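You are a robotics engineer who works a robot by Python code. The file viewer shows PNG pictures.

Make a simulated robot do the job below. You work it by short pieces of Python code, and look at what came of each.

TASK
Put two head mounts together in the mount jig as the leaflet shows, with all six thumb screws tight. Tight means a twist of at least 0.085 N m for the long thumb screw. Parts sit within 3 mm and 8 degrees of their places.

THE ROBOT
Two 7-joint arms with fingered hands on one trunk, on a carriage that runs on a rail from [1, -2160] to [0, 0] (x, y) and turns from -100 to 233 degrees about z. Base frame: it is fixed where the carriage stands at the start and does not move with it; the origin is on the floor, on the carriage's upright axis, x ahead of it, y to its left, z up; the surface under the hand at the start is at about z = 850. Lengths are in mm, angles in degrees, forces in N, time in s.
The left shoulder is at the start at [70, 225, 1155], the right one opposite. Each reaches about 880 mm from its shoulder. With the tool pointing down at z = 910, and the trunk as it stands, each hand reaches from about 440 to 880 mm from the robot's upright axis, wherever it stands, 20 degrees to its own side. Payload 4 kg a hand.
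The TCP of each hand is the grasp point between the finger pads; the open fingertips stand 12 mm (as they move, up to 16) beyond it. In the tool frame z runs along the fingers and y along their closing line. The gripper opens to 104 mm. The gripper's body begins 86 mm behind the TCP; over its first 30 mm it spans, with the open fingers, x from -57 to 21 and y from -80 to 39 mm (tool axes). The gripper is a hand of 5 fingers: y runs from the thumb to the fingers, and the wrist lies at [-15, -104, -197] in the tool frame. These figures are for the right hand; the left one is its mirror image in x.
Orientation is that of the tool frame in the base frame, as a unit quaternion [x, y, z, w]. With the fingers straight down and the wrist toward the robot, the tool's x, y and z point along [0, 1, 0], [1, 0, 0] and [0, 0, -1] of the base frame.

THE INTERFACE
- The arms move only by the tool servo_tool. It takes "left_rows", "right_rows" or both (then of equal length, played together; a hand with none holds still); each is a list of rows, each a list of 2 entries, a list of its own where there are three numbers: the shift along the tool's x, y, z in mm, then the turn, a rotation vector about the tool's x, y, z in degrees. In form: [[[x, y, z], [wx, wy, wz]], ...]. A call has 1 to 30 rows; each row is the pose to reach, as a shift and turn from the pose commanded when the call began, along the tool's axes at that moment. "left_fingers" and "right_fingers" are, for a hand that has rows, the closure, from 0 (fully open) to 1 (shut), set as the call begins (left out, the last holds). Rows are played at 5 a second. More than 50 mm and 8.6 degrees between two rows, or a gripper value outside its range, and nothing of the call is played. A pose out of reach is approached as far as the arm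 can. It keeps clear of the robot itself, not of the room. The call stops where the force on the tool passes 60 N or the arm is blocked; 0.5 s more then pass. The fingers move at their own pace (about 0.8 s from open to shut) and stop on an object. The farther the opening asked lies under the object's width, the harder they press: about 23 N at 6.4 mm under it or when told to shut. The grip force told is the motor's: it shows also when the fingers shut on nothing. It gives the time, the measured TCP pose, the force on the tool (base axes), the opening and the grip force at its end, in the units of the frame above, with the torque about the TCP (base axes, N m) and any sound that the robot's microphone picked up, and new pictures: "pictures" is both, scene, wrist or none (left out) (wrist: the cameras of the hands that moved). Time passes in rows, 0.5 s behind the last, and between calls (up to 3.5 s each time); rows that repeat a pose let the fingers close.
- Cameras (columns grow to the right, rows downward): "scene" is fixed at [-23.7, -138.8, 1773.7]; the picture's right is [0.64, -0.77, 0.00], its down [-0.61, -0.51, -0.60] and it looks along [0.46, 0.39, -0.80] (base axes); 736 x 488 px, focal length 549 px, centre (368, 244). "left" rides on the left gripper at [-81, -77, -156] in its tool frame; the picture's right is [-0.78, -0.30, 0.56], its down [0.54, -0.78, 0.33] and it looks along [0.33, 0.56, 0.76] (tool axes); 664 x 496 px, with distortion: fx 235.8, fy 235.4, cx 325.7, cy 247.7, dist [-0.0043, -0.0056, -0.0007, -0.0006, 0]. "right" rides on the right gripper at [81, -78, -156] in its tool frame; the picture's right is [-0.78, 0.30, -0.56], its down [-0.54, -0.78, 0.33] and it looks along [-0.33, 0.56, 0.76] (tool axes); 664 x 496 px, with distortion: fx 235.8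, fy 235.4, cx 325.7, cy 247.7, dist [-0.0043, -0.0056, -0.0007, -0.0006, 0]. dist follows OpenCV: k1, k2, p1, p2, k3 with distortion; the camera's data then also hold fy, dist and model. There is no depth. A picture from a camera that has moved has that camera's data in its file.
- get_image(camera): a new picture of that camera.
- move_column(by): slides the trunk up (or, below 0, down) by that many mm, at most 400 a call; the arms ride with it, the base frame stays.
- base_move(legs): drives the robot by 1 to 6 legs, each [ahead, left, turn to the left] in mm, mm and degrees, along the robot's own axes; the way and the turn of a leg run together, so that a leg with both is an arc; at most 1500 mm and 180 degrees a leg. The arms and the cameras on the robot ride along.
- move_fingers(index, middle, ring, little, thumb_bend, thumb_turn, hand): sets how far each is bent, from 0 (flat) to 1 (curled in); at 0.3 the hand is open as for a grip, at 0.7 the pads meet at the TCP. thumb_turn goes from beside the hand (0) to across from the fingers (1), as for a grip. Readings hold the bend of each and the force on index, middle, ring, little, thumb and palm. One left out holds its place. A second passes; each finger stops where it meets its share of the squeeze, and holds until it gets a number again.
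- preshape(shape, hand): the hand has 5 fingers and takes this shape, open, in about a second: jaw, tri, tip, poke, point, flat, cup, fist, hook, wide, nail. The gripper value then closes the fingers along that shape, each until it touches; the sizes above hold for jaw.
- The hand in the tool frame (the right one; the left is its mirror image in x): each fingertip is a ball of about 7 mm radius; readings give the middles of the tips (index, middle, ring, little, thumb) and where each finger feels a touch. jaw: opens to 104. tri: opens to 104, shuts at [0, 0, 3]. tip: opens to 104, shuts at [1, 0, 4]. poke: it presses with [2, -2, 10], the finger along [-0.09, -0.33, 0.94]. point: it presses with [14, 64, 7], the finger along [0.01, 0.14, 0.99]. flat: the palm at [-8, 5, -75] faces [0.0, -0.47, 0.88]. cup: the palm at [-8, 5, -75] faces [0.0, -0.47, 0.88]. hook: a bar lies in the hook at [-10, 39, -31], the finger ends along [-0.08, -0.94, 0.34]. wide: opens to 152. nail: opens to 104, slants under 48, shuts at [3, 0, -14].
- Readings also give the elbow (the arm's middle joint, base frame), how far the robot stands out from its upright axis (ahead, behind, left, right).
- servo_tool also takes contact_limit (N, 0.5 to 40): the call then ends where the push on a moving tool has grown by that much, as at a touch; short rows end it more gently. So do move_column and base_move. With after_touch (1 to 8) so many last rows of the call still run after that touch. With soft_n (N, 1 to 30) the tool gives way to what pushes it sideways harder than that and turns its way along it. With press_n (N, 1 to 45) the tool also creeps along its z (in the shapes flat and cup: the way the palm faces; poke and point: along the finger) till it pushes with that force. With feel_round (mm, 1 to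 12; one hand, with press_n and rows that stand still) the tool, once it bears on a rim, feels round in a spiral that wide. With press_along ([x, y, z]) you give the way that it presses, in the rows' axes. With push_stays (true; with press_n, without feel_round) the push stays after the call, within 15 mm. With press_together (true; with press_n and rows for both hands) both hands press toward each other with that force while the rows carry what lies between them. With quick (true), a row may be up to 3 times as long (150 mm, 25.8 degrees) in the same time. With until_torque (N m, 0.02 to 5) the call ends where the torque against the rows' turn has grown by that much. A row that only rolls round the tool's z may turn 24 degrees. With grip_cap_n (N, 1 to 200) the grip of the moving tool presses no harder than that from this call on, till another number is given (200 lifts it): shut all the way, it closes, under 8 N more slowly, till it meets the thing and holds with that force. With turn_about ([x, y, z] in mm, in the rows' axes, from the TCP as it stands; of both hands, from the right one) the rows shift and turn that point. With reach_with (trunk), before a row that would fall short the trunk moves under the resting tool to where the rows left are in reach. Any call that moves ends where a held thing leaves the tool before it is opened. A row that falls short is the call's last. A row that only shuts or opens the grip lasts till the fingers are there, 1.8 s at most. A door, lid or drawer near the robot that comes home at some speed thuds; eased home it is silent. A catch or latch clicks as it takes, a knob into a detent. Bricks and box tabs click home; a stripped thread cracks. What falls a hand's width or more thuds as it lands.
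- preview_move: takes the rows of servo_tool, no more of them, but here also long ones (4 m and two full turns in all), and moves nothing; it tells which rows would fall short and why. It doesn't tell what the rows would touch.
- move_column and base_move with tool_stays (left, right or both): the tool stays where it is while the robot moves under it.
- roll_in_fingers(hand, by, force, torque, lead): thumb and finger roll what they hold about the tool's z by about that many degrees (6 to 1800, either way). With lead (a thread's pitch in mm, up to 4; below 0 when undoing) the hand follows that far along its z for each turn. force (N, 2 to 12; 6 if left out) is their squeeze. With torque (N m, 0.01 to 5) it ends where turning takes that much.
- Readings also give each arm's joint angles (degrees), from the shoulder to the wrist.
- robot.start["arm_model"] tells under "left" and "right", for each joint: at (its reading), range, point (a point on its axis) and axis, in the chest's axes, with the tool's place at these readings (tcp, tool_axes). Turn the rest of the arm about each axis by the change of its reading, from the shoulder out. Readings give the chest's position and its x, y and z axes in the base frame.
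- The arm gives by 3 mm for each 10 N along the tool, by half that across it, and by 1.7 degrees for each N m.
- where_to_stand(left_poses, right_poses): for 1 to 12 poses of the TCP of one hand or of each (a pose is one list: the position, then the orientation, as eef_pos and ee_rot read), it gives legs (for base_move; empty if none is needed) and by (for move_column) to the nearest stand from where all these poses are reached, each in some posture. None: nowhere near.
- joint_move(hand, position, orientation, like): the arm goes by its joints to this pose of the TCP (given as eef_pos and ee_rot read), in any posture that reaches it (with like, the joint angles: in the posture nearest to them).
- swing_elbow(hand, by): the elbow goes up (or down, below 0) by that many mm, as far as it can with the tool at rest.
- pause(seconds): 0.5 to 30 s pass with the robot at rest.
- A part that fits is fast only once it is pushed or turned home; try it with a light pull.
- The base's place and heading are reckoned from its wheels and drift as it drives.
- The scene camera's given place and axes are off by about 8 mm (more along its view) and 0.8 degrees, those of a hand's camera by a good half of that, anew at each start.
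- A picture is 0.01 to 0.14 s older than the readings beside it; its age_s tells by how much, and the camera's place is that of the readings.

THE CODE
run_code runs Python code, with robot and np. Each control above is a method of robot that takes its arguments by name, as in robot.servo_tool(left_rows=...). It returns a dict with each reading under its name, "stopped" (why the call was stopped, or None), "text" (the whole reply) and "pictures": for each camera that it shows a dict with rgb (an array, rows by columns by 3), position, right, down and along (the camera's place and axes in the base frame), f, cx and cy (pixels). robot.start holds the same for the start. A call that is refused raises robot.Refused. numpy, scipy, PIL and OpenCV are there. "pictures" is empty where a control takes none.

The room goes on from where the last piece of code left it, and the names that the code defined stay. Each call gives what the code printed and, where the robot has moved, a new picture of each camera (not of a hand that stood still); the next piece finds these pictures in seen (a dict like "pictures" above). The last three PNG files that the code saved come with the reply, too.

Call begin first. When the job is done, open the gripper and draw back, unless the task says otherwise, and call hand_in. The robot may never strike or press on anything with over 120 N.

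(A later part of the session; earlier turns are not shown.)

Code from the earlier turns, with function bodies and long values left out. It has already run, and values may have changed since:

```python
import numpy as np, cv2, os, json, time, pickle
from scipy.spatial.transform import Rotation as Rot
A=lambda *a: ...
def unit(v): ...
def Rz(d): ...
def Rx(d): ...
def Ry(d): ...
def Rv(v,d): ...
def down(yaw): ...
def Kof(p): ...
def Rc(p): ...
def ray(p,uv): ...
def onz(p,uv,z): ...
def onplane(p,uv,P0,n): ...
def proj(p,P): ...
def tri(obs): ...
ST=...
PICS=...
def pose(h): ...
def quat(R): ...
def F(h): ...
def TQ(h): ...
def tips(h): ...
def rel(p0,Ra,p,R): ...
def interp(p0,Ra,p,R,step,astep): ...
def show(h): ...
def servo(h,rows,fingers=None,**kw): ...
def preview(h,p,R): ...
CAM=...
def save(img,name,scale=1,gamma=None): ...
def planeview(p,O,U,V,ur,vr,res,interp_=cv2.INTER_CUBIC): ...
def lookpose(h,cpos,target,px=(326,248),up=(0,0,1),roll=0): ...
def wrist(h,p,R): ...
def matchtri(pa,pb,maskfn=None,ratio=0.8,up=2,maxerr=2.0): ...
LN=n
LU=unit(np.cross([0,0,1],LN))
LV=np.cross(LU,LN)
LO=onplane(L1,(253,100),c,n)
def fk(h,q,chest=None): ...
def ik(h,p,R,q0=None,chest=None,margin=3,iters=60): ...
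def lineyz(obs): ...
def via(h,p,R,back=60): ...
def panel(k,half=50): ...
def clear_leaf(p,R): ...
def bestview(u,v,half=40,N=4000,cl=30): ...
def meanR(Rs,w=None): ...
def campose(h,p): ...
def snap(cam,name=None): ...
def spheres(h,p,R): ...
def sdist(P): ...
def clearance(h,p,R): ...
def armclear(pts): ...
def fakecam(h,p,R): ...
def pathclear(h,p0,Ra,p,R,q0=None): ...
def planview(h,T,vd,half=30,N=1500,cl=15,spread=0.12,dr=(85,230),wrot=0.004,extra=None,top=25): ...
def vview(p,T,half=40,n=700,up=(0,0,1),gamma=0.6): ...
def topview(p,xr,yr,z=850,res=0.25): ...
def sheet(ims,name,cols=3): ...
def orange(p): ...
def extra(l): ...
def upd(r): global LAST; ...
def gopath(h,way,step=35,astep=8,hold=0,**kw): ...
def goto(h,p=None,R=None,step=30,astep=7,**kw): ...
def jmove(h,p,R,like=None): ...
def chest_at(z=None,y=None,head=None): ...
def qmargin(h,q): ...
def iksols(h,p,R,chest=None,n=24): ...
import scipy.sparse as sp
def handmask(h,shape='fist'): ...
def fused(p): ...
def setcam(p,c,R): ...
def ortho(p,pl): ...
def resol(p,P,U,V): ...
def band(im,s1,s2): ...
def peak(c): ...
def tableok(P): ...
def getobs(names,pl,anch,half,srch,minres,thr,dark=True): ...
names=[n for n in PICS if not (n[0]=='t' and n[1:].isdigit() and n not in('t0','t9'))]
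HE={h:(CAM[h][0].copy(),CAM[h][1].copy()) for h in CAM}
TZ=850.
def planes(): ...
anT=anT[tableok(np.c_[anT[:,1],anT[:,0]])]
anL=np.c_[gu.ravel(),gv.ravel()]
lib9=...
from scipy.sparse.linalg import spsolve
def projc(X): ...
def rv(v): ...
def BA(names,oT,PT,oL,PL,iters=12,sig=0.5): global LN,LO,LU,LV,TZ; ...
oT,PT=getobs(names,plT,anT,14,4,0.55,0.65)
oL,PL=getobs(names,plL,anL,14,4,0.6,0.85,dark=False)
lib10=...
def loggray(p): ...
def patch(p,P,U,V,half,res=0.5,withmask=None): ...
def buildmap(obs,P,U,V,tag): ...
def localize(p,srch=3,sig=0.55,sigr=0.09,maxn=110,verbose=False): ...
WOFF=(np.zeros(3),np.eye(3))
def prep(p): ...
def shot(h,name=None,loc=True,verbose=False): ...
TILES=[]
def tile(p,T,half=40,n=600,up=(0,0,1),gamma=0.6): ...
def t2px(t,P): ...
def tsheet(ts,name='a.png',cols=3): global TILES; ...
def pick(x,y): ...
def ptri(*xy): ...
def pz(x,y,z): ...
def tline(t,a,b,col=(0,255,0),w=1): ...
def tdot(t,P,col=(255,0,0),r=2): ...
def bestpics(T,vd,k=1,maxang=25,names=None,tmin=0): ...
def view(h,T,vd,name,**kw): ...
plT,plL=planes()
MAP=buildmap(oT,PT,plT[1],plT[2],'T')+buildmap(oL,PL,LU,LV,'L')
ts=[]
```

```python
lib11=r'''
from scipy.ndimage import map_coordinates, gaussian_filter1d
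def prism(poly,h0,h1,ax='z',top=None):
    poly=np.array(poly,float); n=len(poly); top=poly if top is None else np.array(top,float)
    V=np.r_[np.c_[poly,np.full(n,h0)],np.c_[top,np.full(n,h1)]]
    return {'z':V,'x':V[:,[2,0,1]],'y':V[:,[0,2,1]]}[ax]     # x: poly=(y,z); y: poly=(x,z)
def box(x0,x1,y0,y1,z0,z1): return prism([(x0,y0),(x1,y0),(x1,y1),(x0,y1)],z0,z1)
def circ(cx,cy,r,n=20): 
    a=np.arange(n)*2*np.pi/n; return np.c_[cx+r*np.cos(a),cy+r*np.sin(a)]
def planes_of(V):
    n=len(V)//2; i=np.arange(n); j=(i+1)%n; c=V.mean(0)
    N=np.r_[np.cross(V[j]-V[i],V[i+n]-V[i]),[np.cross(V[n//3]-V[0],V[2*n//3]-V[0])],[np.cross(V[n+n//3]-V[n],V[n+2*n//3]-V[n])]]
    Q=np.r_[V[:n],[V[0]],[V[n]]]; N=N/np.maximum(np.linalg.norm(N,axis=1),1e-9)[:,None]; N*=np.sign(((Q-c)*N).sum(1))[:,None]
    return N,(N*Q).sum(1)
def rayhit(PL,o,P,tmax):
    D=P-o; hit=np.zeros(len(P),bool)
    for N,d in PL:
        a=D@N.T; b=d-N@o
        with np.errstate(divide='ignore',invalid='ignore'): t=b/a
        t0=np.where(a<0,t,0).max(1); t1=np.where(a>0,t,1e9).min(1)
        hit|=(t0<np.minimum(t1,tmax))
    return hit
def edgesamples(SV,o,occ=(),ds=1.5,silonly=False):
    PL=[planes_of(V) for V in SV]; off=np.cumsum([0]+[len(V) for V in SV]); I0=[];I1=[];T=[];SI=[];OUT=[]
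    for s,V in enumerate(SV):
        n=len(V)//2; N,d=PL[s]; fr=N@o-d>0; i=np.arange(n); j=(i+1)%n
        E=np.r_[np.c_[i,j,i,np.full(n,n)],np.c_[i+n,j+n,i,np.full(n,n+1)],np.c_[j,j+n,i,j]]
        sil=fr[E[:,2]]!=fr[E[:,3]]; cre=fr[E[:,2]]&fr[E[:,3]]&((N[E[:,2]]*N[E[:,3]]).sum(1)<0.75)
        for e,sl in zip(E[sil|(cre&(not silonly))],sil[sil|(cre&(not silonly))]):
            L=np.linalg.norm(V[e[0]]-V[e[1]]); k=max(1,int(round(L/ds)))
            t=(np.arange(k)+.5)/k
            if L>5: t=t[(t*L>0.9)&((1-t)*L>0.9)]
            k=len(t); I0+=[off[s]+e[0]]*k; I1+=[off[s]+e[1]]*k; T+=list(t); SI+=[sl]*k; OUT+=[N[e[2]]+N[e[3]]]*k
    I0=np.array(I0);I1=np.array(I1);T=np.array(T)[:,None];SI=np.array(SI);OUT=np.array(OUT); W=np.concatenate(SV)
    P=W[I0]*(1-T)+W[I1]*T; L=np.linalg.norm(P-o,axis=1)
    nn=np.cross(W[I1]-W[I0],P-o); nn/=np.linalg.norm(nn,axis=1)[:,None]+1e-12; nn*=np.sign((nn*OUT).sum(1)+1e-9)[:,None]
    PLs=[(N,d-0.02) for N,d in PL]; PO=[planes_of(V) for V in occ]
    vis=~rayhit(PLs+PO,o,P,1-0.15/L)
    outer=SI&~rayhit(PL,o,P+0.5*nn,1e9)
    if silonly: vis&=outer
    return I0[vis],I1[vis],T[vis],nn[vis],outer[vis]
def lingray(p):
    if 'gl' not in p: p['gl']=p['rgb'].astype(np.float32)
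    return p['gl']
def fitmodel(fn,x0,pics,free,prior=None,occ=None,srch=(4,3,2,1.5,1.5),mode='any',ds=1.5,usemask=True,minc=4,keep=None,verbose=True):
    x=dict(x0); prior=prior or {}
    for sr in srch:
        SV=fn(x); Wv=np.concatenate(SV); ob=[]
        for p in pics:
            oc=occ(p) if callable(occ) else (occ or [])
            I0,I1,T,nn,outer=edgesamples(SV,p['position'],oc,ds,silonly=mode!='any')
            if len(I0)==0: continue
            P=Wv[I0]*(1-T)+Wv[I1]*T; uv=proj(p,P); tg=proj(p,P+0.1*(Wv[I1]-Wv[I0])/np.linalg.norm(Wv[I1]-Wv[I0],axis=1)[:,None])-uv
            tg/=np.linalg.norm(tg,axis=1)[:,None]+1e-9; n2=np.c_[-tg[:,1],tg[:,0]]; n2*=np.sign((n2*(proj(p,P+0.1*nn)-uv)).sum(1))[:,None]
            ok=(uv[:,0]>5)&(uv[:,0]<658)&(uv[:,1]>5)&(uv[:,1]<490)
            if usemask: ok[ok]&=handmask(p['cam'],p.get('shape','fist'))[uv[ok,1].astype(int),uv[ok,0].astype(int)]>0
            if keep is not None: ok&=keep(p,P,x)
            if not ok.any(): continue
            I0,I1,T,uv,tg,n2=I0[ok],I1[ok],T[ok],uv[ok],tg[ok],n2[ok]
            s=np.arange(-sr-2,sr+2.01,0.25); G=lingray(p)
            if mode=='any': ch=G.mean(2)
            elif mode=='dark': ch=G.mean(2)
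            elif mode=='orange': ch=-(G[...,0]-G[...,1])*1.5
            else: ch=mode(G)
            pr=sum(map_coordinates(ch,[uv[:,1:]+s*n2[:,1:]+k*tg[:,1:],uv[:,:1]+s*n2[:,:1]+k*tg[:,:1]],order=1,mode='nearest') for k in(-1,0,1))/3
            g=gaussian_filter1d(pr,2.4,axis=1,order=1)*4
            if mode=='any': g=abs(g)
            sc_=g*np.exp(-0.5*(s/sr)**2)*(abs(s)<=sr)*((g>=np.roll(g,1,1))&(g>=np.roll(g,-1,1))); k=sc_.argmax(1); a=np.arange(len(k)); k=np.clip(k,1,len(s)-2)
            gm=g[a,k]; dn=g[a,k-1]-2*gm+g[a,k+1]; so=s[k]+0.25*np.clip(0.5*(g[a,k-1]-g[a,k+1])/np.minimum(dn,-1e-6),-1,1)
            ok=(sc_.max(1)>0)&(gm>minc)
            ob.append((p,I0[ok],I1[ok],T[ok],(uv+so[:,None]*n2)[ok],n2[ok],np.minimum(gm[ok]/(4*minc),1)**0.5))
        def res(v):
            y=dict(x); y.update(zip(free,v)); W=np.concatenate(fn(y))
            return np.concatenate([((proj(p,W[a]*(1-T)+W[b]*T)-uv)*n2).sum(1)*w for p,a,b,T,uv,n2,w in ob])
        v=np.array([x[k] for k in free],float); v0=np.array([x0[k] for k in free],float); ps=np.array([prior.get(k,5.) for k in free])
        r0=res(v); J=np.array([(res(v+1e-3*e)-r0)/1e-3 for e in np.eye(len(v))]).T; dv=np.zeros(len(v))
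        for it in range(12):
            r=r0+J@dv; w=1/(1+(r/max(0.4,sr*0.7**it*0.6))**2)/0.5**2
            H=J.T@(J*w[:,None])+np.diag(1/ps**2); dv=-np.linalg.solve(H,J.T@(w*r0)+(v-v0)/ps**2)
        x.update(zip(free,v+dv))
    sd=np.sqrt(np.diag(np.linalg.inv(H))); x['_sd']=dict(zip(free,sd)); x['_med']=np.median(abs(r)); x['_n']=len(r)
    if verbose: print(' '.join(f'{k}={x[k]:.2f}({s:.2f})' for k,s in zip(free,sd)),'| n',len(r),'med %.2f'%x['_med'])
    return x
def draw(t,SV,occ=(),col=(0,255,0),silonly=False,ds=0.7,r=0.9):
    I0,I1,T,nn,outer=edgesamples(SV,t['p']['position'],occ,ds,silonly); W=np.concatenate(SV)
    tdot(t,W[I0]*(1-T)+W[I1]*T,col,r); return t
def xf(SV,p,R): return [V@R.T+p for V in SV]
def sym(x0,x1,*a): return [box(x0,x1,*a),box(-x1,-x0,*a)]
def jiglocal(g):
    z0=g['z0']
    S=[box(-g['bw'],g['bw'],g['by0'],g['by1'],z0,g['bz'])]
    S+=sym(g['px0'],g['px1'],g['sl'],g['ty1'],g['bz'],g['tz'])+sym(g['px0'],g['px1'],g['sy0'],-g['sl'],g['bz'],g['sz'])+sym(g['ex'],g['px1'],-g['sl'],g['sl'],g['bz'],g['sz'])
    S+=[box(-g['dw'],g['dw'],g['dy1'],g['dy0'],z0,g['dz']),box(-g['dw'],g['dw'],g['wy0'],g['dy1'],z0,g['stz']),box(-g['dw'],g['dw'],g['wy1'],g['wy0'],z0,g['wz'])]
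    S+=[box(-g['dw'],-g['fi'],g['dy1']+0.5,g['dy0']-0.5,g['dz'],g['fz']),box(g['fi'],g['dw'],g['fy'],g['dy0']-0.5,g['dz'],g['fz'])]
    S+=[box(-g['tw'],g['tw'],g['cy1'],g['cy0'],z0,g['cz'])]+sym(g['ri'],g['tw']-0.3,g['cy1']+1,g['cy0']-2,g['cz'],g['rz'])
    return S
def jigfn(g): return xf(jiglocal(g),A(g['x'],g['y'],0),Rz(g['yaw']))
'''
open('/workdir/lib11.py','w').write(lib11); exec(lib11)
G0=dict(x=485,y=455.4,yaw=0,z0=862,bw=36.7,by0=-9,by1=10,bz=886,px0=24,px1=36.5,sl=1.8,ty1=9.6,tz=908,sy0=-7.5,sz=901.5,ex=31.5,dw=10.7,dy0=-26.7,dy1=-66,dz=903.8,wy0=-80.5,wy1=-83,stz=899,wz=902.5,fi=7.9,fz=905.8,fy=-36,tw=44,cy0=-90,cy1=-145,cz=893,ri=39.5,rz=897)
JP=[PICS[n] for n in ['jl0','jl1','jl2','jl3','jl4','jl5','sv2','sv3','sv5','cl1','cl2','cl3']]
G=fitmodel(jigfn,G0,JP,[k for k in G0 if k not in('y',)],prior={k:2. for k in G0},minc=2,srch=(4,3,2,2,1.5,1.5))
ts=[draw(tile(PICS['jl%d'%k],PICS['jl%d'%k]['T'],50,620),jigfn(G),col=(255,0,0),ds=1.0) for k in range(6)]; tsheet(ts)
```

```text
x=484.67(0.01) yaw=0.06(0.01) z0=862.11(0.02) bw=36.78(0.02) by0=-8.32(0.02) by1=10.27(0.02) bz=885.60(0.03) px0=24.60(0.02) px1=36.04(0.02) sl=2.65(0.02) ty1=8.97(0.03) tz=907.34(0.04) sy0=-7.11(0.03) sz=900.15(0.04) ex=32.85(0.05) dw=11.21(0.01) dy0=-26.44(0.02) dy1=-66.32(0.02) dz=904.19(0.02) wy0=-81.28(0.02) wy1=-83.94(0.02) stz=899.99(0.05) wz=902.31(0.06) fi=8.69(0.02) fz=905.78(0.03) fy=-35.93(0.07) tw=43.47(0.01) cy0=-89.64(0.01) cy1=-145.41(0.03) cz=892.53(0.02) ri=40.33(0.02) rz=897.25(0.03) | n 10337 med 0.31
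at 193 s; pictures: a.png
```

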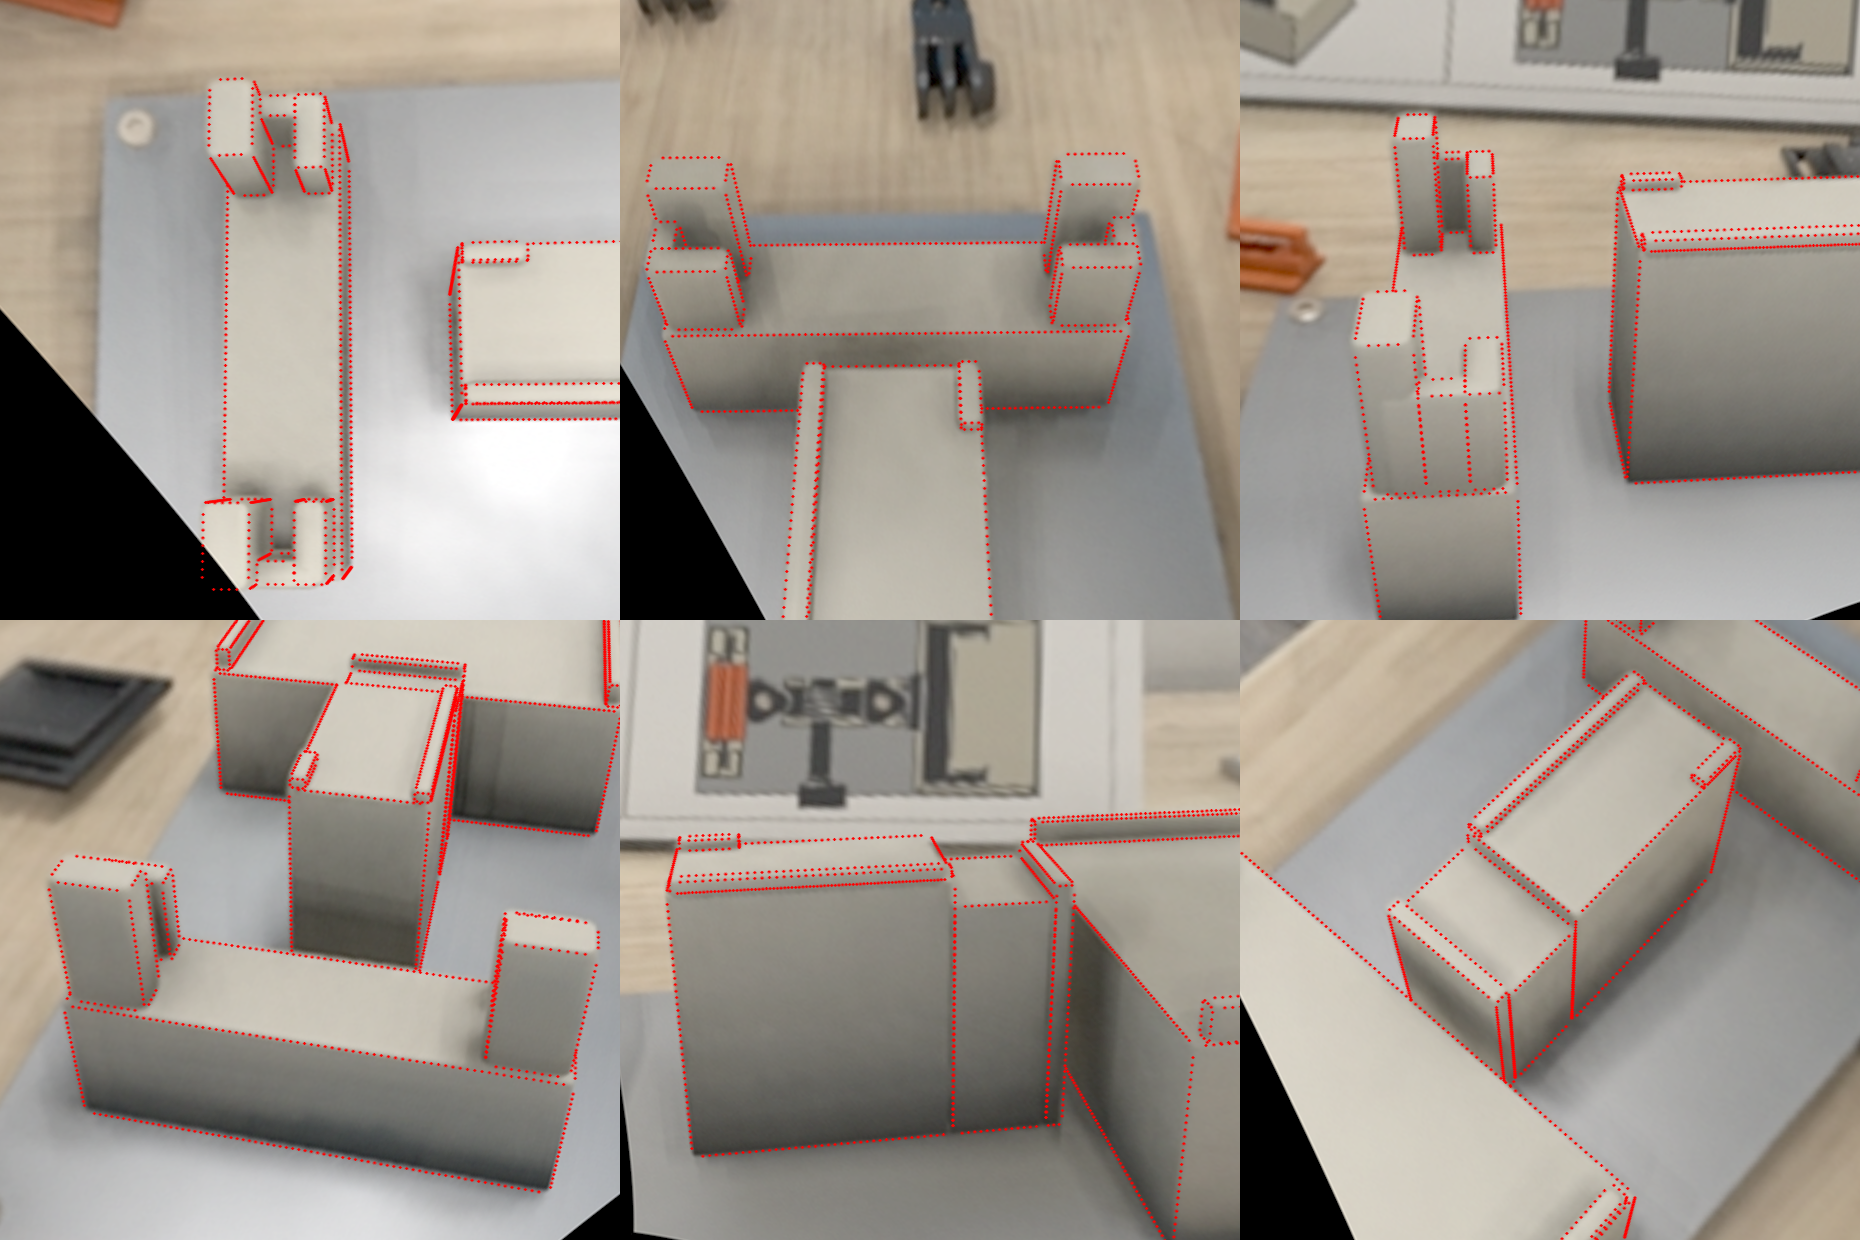

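```python
ts=[]; T=(583,322,856)
for k,vd in enumerate([(0,0,1),(0,1,0.8),(0,-1,0.6),(-1,0,1.0),(0.8,-0.6,1.0),(-0.3,1,0.35)]):
    a=view('left',T,vd,'ba%d'%k,half=35,N=2000,dr=(80,200),top=40,wrot=0.004)
    if a is not None: ts.append(tile(a,T,42,620,gamma=0.45))
tsheet(ts); print(ST['left_joint angles'])
```

```text
ba0 res 2.20 err 1.8 nloc 110 [0.02 0.02 0.02]
ba1 res 1.74 err 1.0 nloc 61 [0.04 0.03 0.03]
no view ba2
ba3 res 2.37 err 1.5 nloc 71 [0.06 0.03 0.05]
no view ba4
ba5 res 1.37 err 0.5 nloc 65 [0.04 0.05 0.04]
[71.8, 61.2, -80.0, 68.0, 151.2, -61.5, -143.9]
at 202 s; pictures: scene, left, a.png
```

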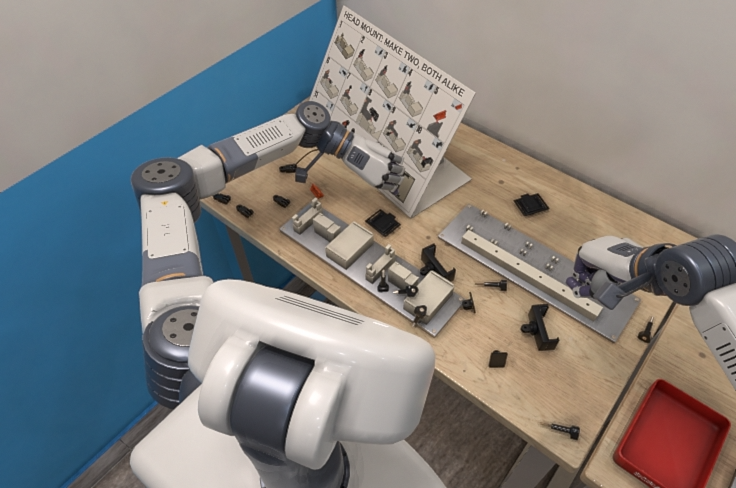

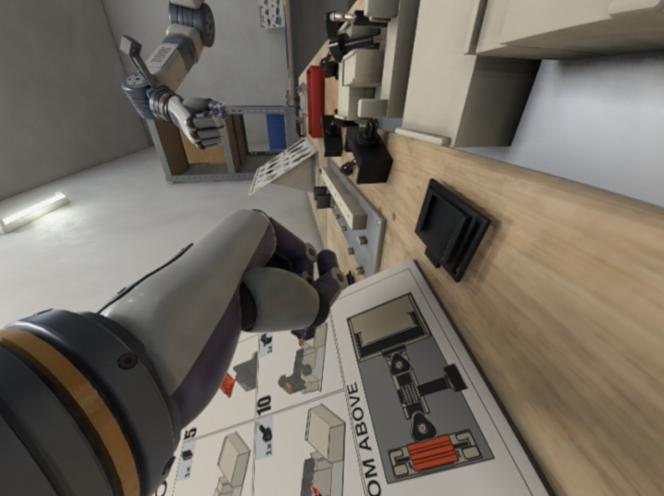

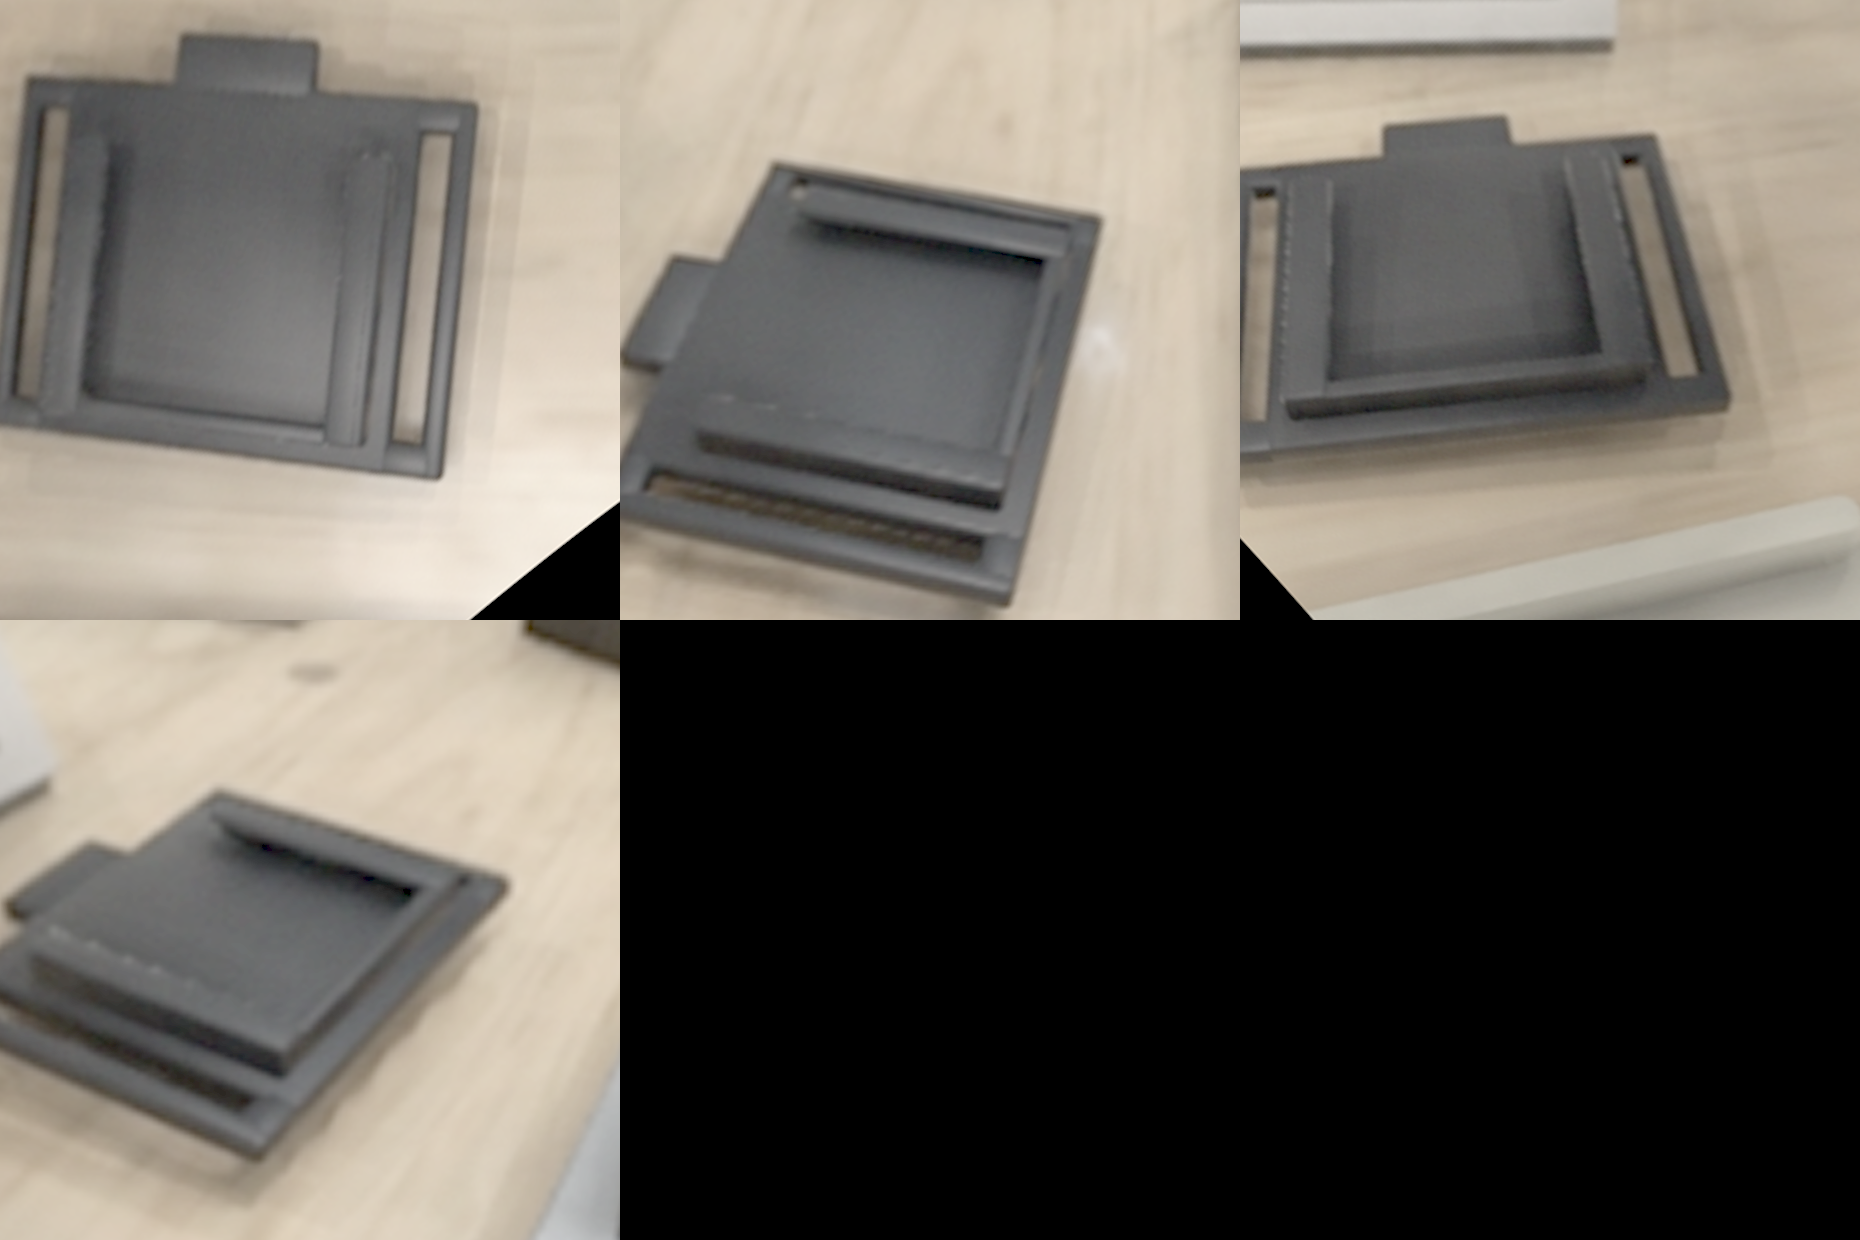

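```python
for n,pts in dict(TR=[(478,103),(778,163),(1657,134),(218,790)],BR=[(441,477),(1101,216),(1728,397),(508,878)],tabL=[(182,35),(622,350),(1384,127),(7,903)],tabR=[(319,42),(674,257),(1506,117),(90,843)],railLb=[(42,412),(1002,490),(1286,402),(287,1057)],railLt=[(700,432),(33,957)]).items(): print(n,*ptri(*pts))
lib12=r'''
def PR(x): return A(x['x'],x['y'],x['z']), rv(np.radians([x['rx'],x['ry'],x['rz']]))@x['R']
def mkpose(p,R,**kw): return dict(x=p[0],y=p[1],z=p[2],rx=0,ry=0,rz=0,R=np.array(R),**kw)
P6=['x','y','z','rx','ry','rz']
def posed(local): return lambda x: xf(local(x),*PR(x))
def baselocal(g):
    w,h,t=g['w'],g['h'],g['t']
    S=[box(-g['si'],g['si'],-t,t,0,h)]+sym(g['so'],w,-t,t,0,h)+sym(g['si'],g['so'],-t,t,0,g['sb'])+sym(g['si'],g['so'],-t,t,h-g['sb'],h)+[box(-g['tw'],g['tw'],-t,t,h,g['th'])]
    S+=sym(g['pi'],g['po'],t,g['py'],g['pz0'],g['pz1'])+[box(-g['pi'],g['pi'],t,g['py'],g['pz0'],g['pz0']+g['ps'])]
    S+=sym(g['fi'],g['fo'],-g['fy'],-t,g['fz0'],g['fz1'])+[box(-g['fi'],g['fi'],-g['fy'],-t,g['fz0'],g['fz0']+g['fs'])]
    return S
'''
open('/workdir/lib12.py','w').write(lib12); exec(lib12)
goto('left',pose('left')[0]+A(-50,0,80))
gopath('left',[(A(560,280,1100),down(-70)),(A(700,130,1080),down(-60))]); print(ST['left_joint angles'])
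ts=[]; T=(828,122,856)
for k,vd in enumerate([(-0.1,0,1),(-1,0,0.8),(-0.3,1,0.7),(-0.6,-0.6,0.7)]):
    a=view('left',T,vd,'bb%d'%k,half=35,N=3000,dr=(80,220),top=60,wrot=0.004)
    if a is not None: ts.append(tile(a,T,42,620,gamma=0.45))
tsheet(ts); print(ST['left_joint angles'])
```

```text
TR [609.4  299.08 859.73] [0.4, 0.7, 0.4, 0.2]
BR [561.32 304.3  860.07] [1.4, 0.1, 1.1, 0.1]
tabL [620.24 338.92 860.17] [0.4, 0.6, 0.4, 0.5]
tabR [618.83 320.31 859.43] [0.6, 0.2, 0.5, 0.1]
railLb [569.44 356.69 864.83] [0.3, 1.1, 0.8, 0.9]
railLt [605.5  353.17 864.58] [0.0, 0.0]
[98.3, 26.8, -85.5, 55.3, 110.8, -69.6, -32.7]
no view bb0
bb1 res 1.99 err 1.0 nloc 12 [0.2  0.12 0.19]
no view bb2
bb3 res 1.87 err 2.6 nloc 9 [0.15 0.23 0.17]
[67.4, -0.6, -43.4, 30.6, -17.2, -39.0, 20.6]
at 212 s; pictures: scene, left, a.png
```

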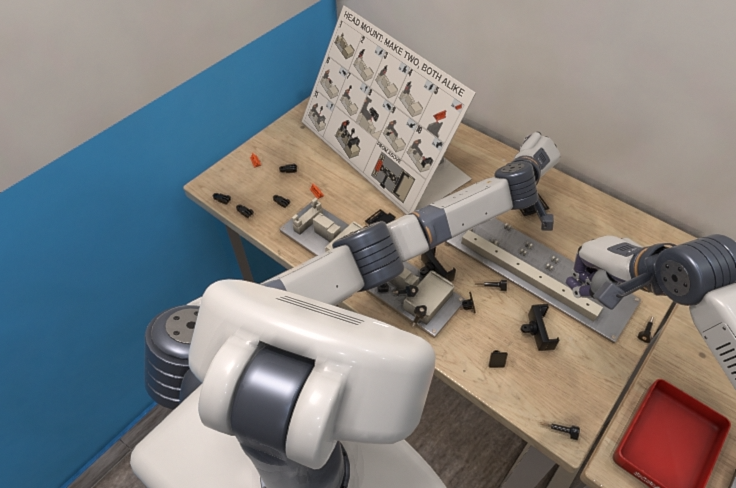

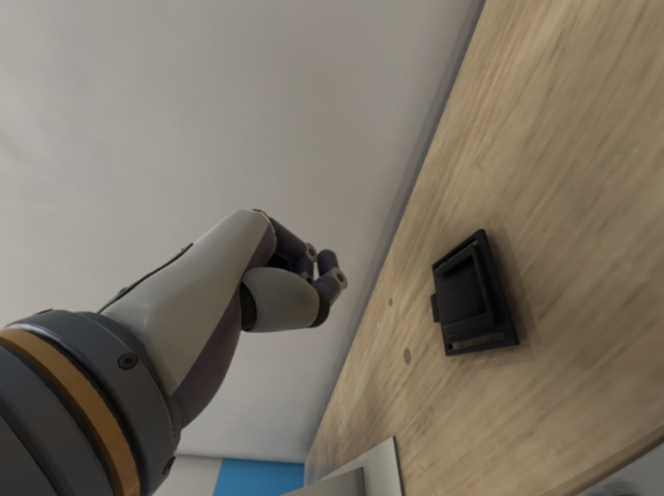

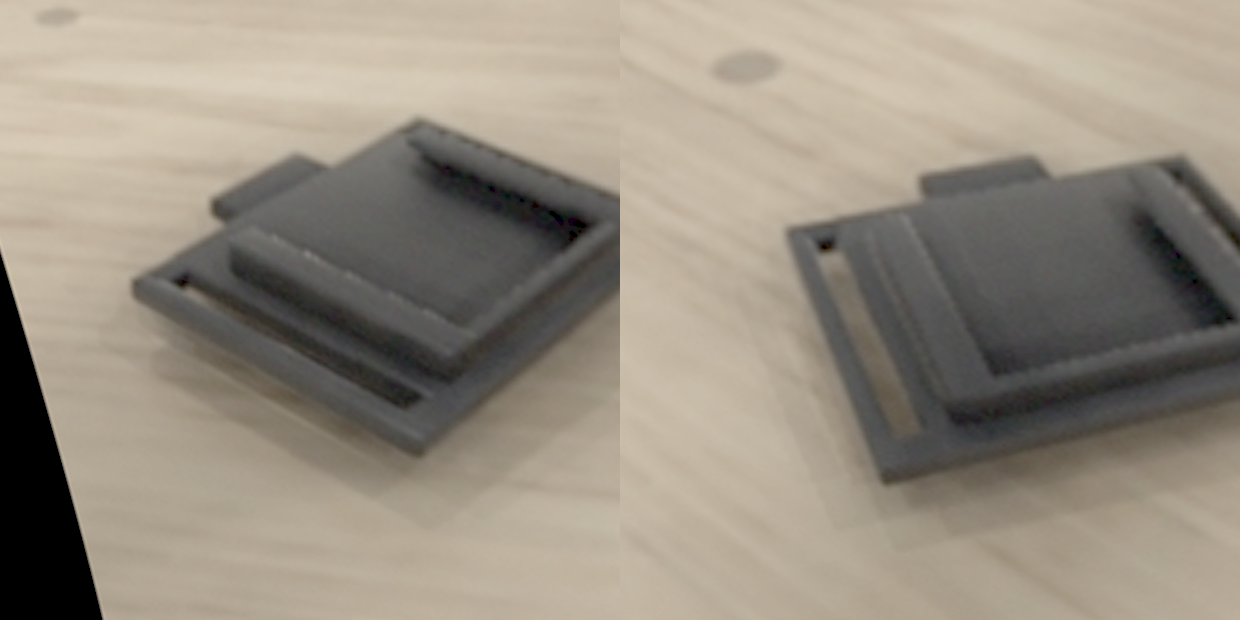

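```python
show('left'); print(ST['left_elbow'])
print(ptri((417,119),(1184,155)),ptri((134,283),(788,231)),ptri((423,450),(884,478)))
gopath('left',[(pose('left')[0]+A(-60,0,70),pose('left')[1]),(A(640,160,1090),down(-50)),(A(480,420,1080),down(-50))]); print(ST['left_joint angles'],ST['left_elbow'])
def flatR(yaw): # plate lying, +Y up, +Z toward heading yaw
    z=Rz(yaw)@A(1,0,0); y=A(0,0,1); return np.array([np.cross(y,z),y,z]).T
BP=dict(w=31,h=49,t=1.5,si=23.5,so=27.5,sb=4,tw=9.5,th=57,pi=16.5,po=21.5,py=6.5,pz0=4,pz1=41,ps=3,fi=13,fo=18,fy=8,fz0=4,fz1=41,fs=3)
basefn=posed(baselocal)
xA=mkpose(A(564,335,858.5),flatR(-6),**BP)
pa=[PICS[n] for n in ('ba0','ba1','ba3','ba5','above','sv5','jl3')]
xA=fitmodel(basefn,xA,pa,P6+['w','h','t','si','so','sb','tw','th'],mode='dark',srch=(6,4,3,2,1.5,1.5),prior=dict(t=0.5))
xA=fitmodel(basefn,xA,pa[:5],['pi','po','py','pz0','pz1','ps'],mode='any',srch=(3,2,1.5,1.5),minc=0.8)
ts=[draw(tile(p,(587,330,858),40,620,gamma=0.45),basefn(xA),col=(255,0,0),ds=1.2) for p in pa[:5]+pa[6:]]; tsheet(ts)
```

```text
t=212 left p=[880.5 160.1 931.7] z=[ 0.5   0.52 -0.69] y=[ 0.87 -0.35  0.36] F=[ 1.   0.1 -0.1] T=[0.   0.   0.04] open=0.0 grip=0.0 ff=[0.0, 0.0, 0.0, 0.0, 0.0, 0.0] stop=None
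[390.5, 206.5, 1050.4]
(array([877.64, 113.61, 860.39]), [0.2, 0.2]) (array([824.23, 145.31, 860.13]), [0.1, 0.1]) (array([798.87, 103.46, 859.43]), [0.3, 0.4])
[40.1, 65.1, -1.9, 97.4, 94.6, -100.1, -29.8] [175.3, 532.9, 1073.2]
x=564.05(0.02) y=335.59(0.02) z=858.90(0.04) rx=-0.06(0.06) ry=0.06(0.08) rz=0.05(0.03) w=31.74(0.02) h=49.33(0.04) t=1.20(0.04) si=24.85(0.02) so=28.69(0.02) sb=4.54(0.07) tw=9.68(0.05) th=56.28(0.05) | n 1458 med 0.16
pi=16.64(0.02) po=21.66(0.02) py=6.34(0.03) pz0=3.64(0.03) pz1=40.49(0.14) ps=1.75(0.04) | n 2778 med 0.41
at 216 s; pictures: scene, left, a.png
```

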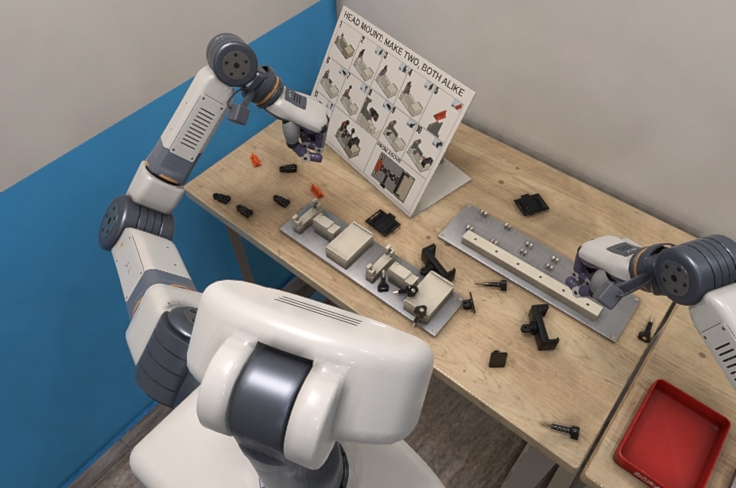

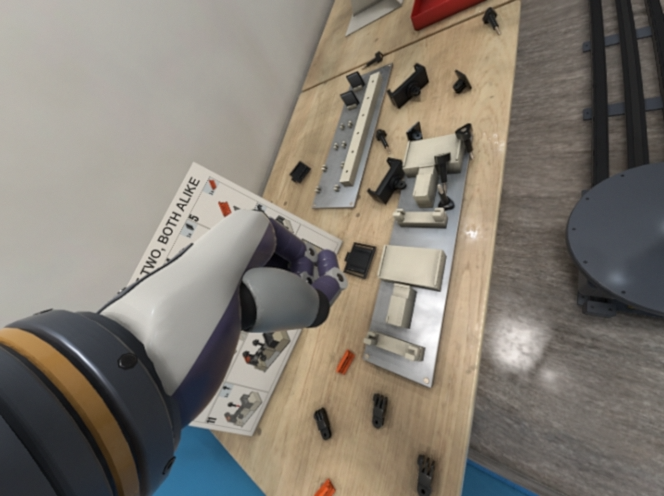

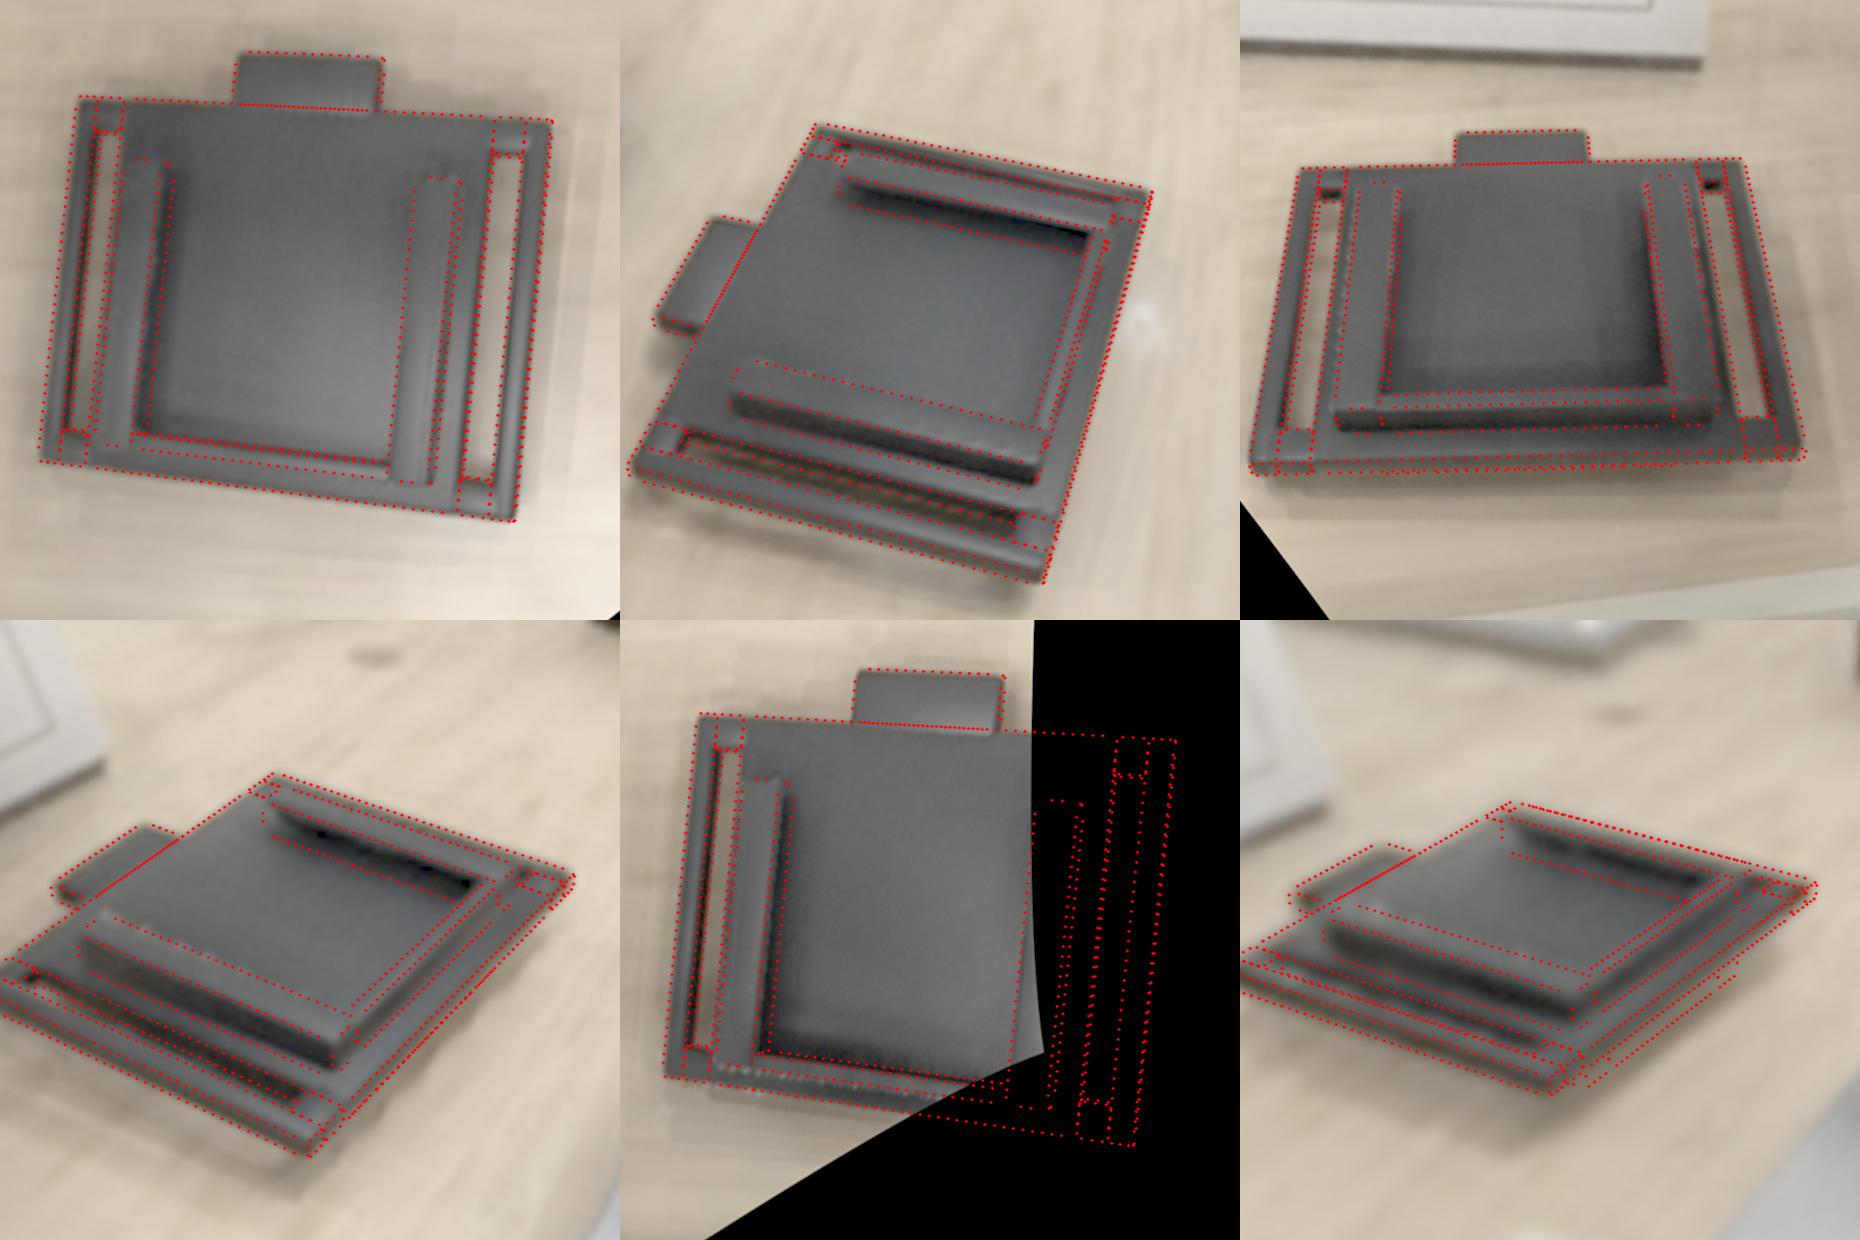

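```python
goto('left',A(480,480,1050),down(-40))
ts=[]
for nm,T,vds in [('lk',(492,550,858),[(0,0,1),(-1,0,0.6),(0,-1,1.0)]),('cp',(563,514,856),[(0,0,1),(-1,0.2,0.6),(-0.3,-1,0.6)])]:
    for k,vd in enumerate(vds):
        a=view('left',T,vd,nm+str(k),half=25,N=2500,dr=(75,180),top=50,wrot=0.004)
        if a is not None: ts.append(tile(a,T,30,620,gamma=0.5))
tsheet(ts); print(ST['left_joint angles'])
```

```text
lk0 res 2.31 err 2.1 nloc 110 [0.04 0.05 0.04]
lk1 res 2.67 err 3.8 nloc 110 [0.07 0.09 0.06]
lk2 res 2.54 err 1.0 nloc 110 [0.03 0.05 0.03]
cp0 res 2.34 err 1.9 nloc 110 [0.03 0.03 0.05]
cp1 res 2.55 err 1.3 nloc 110 [0.08 0.04 0.06]
cp2 res 1.64 err 3.0 nloc 110 [0.03 0.04 0.03]
[28.4, 30.9, 4.5, 91.7, -3.1, -77.9, -49.1]
at 231 s; pictures: scene, left, a.png
```

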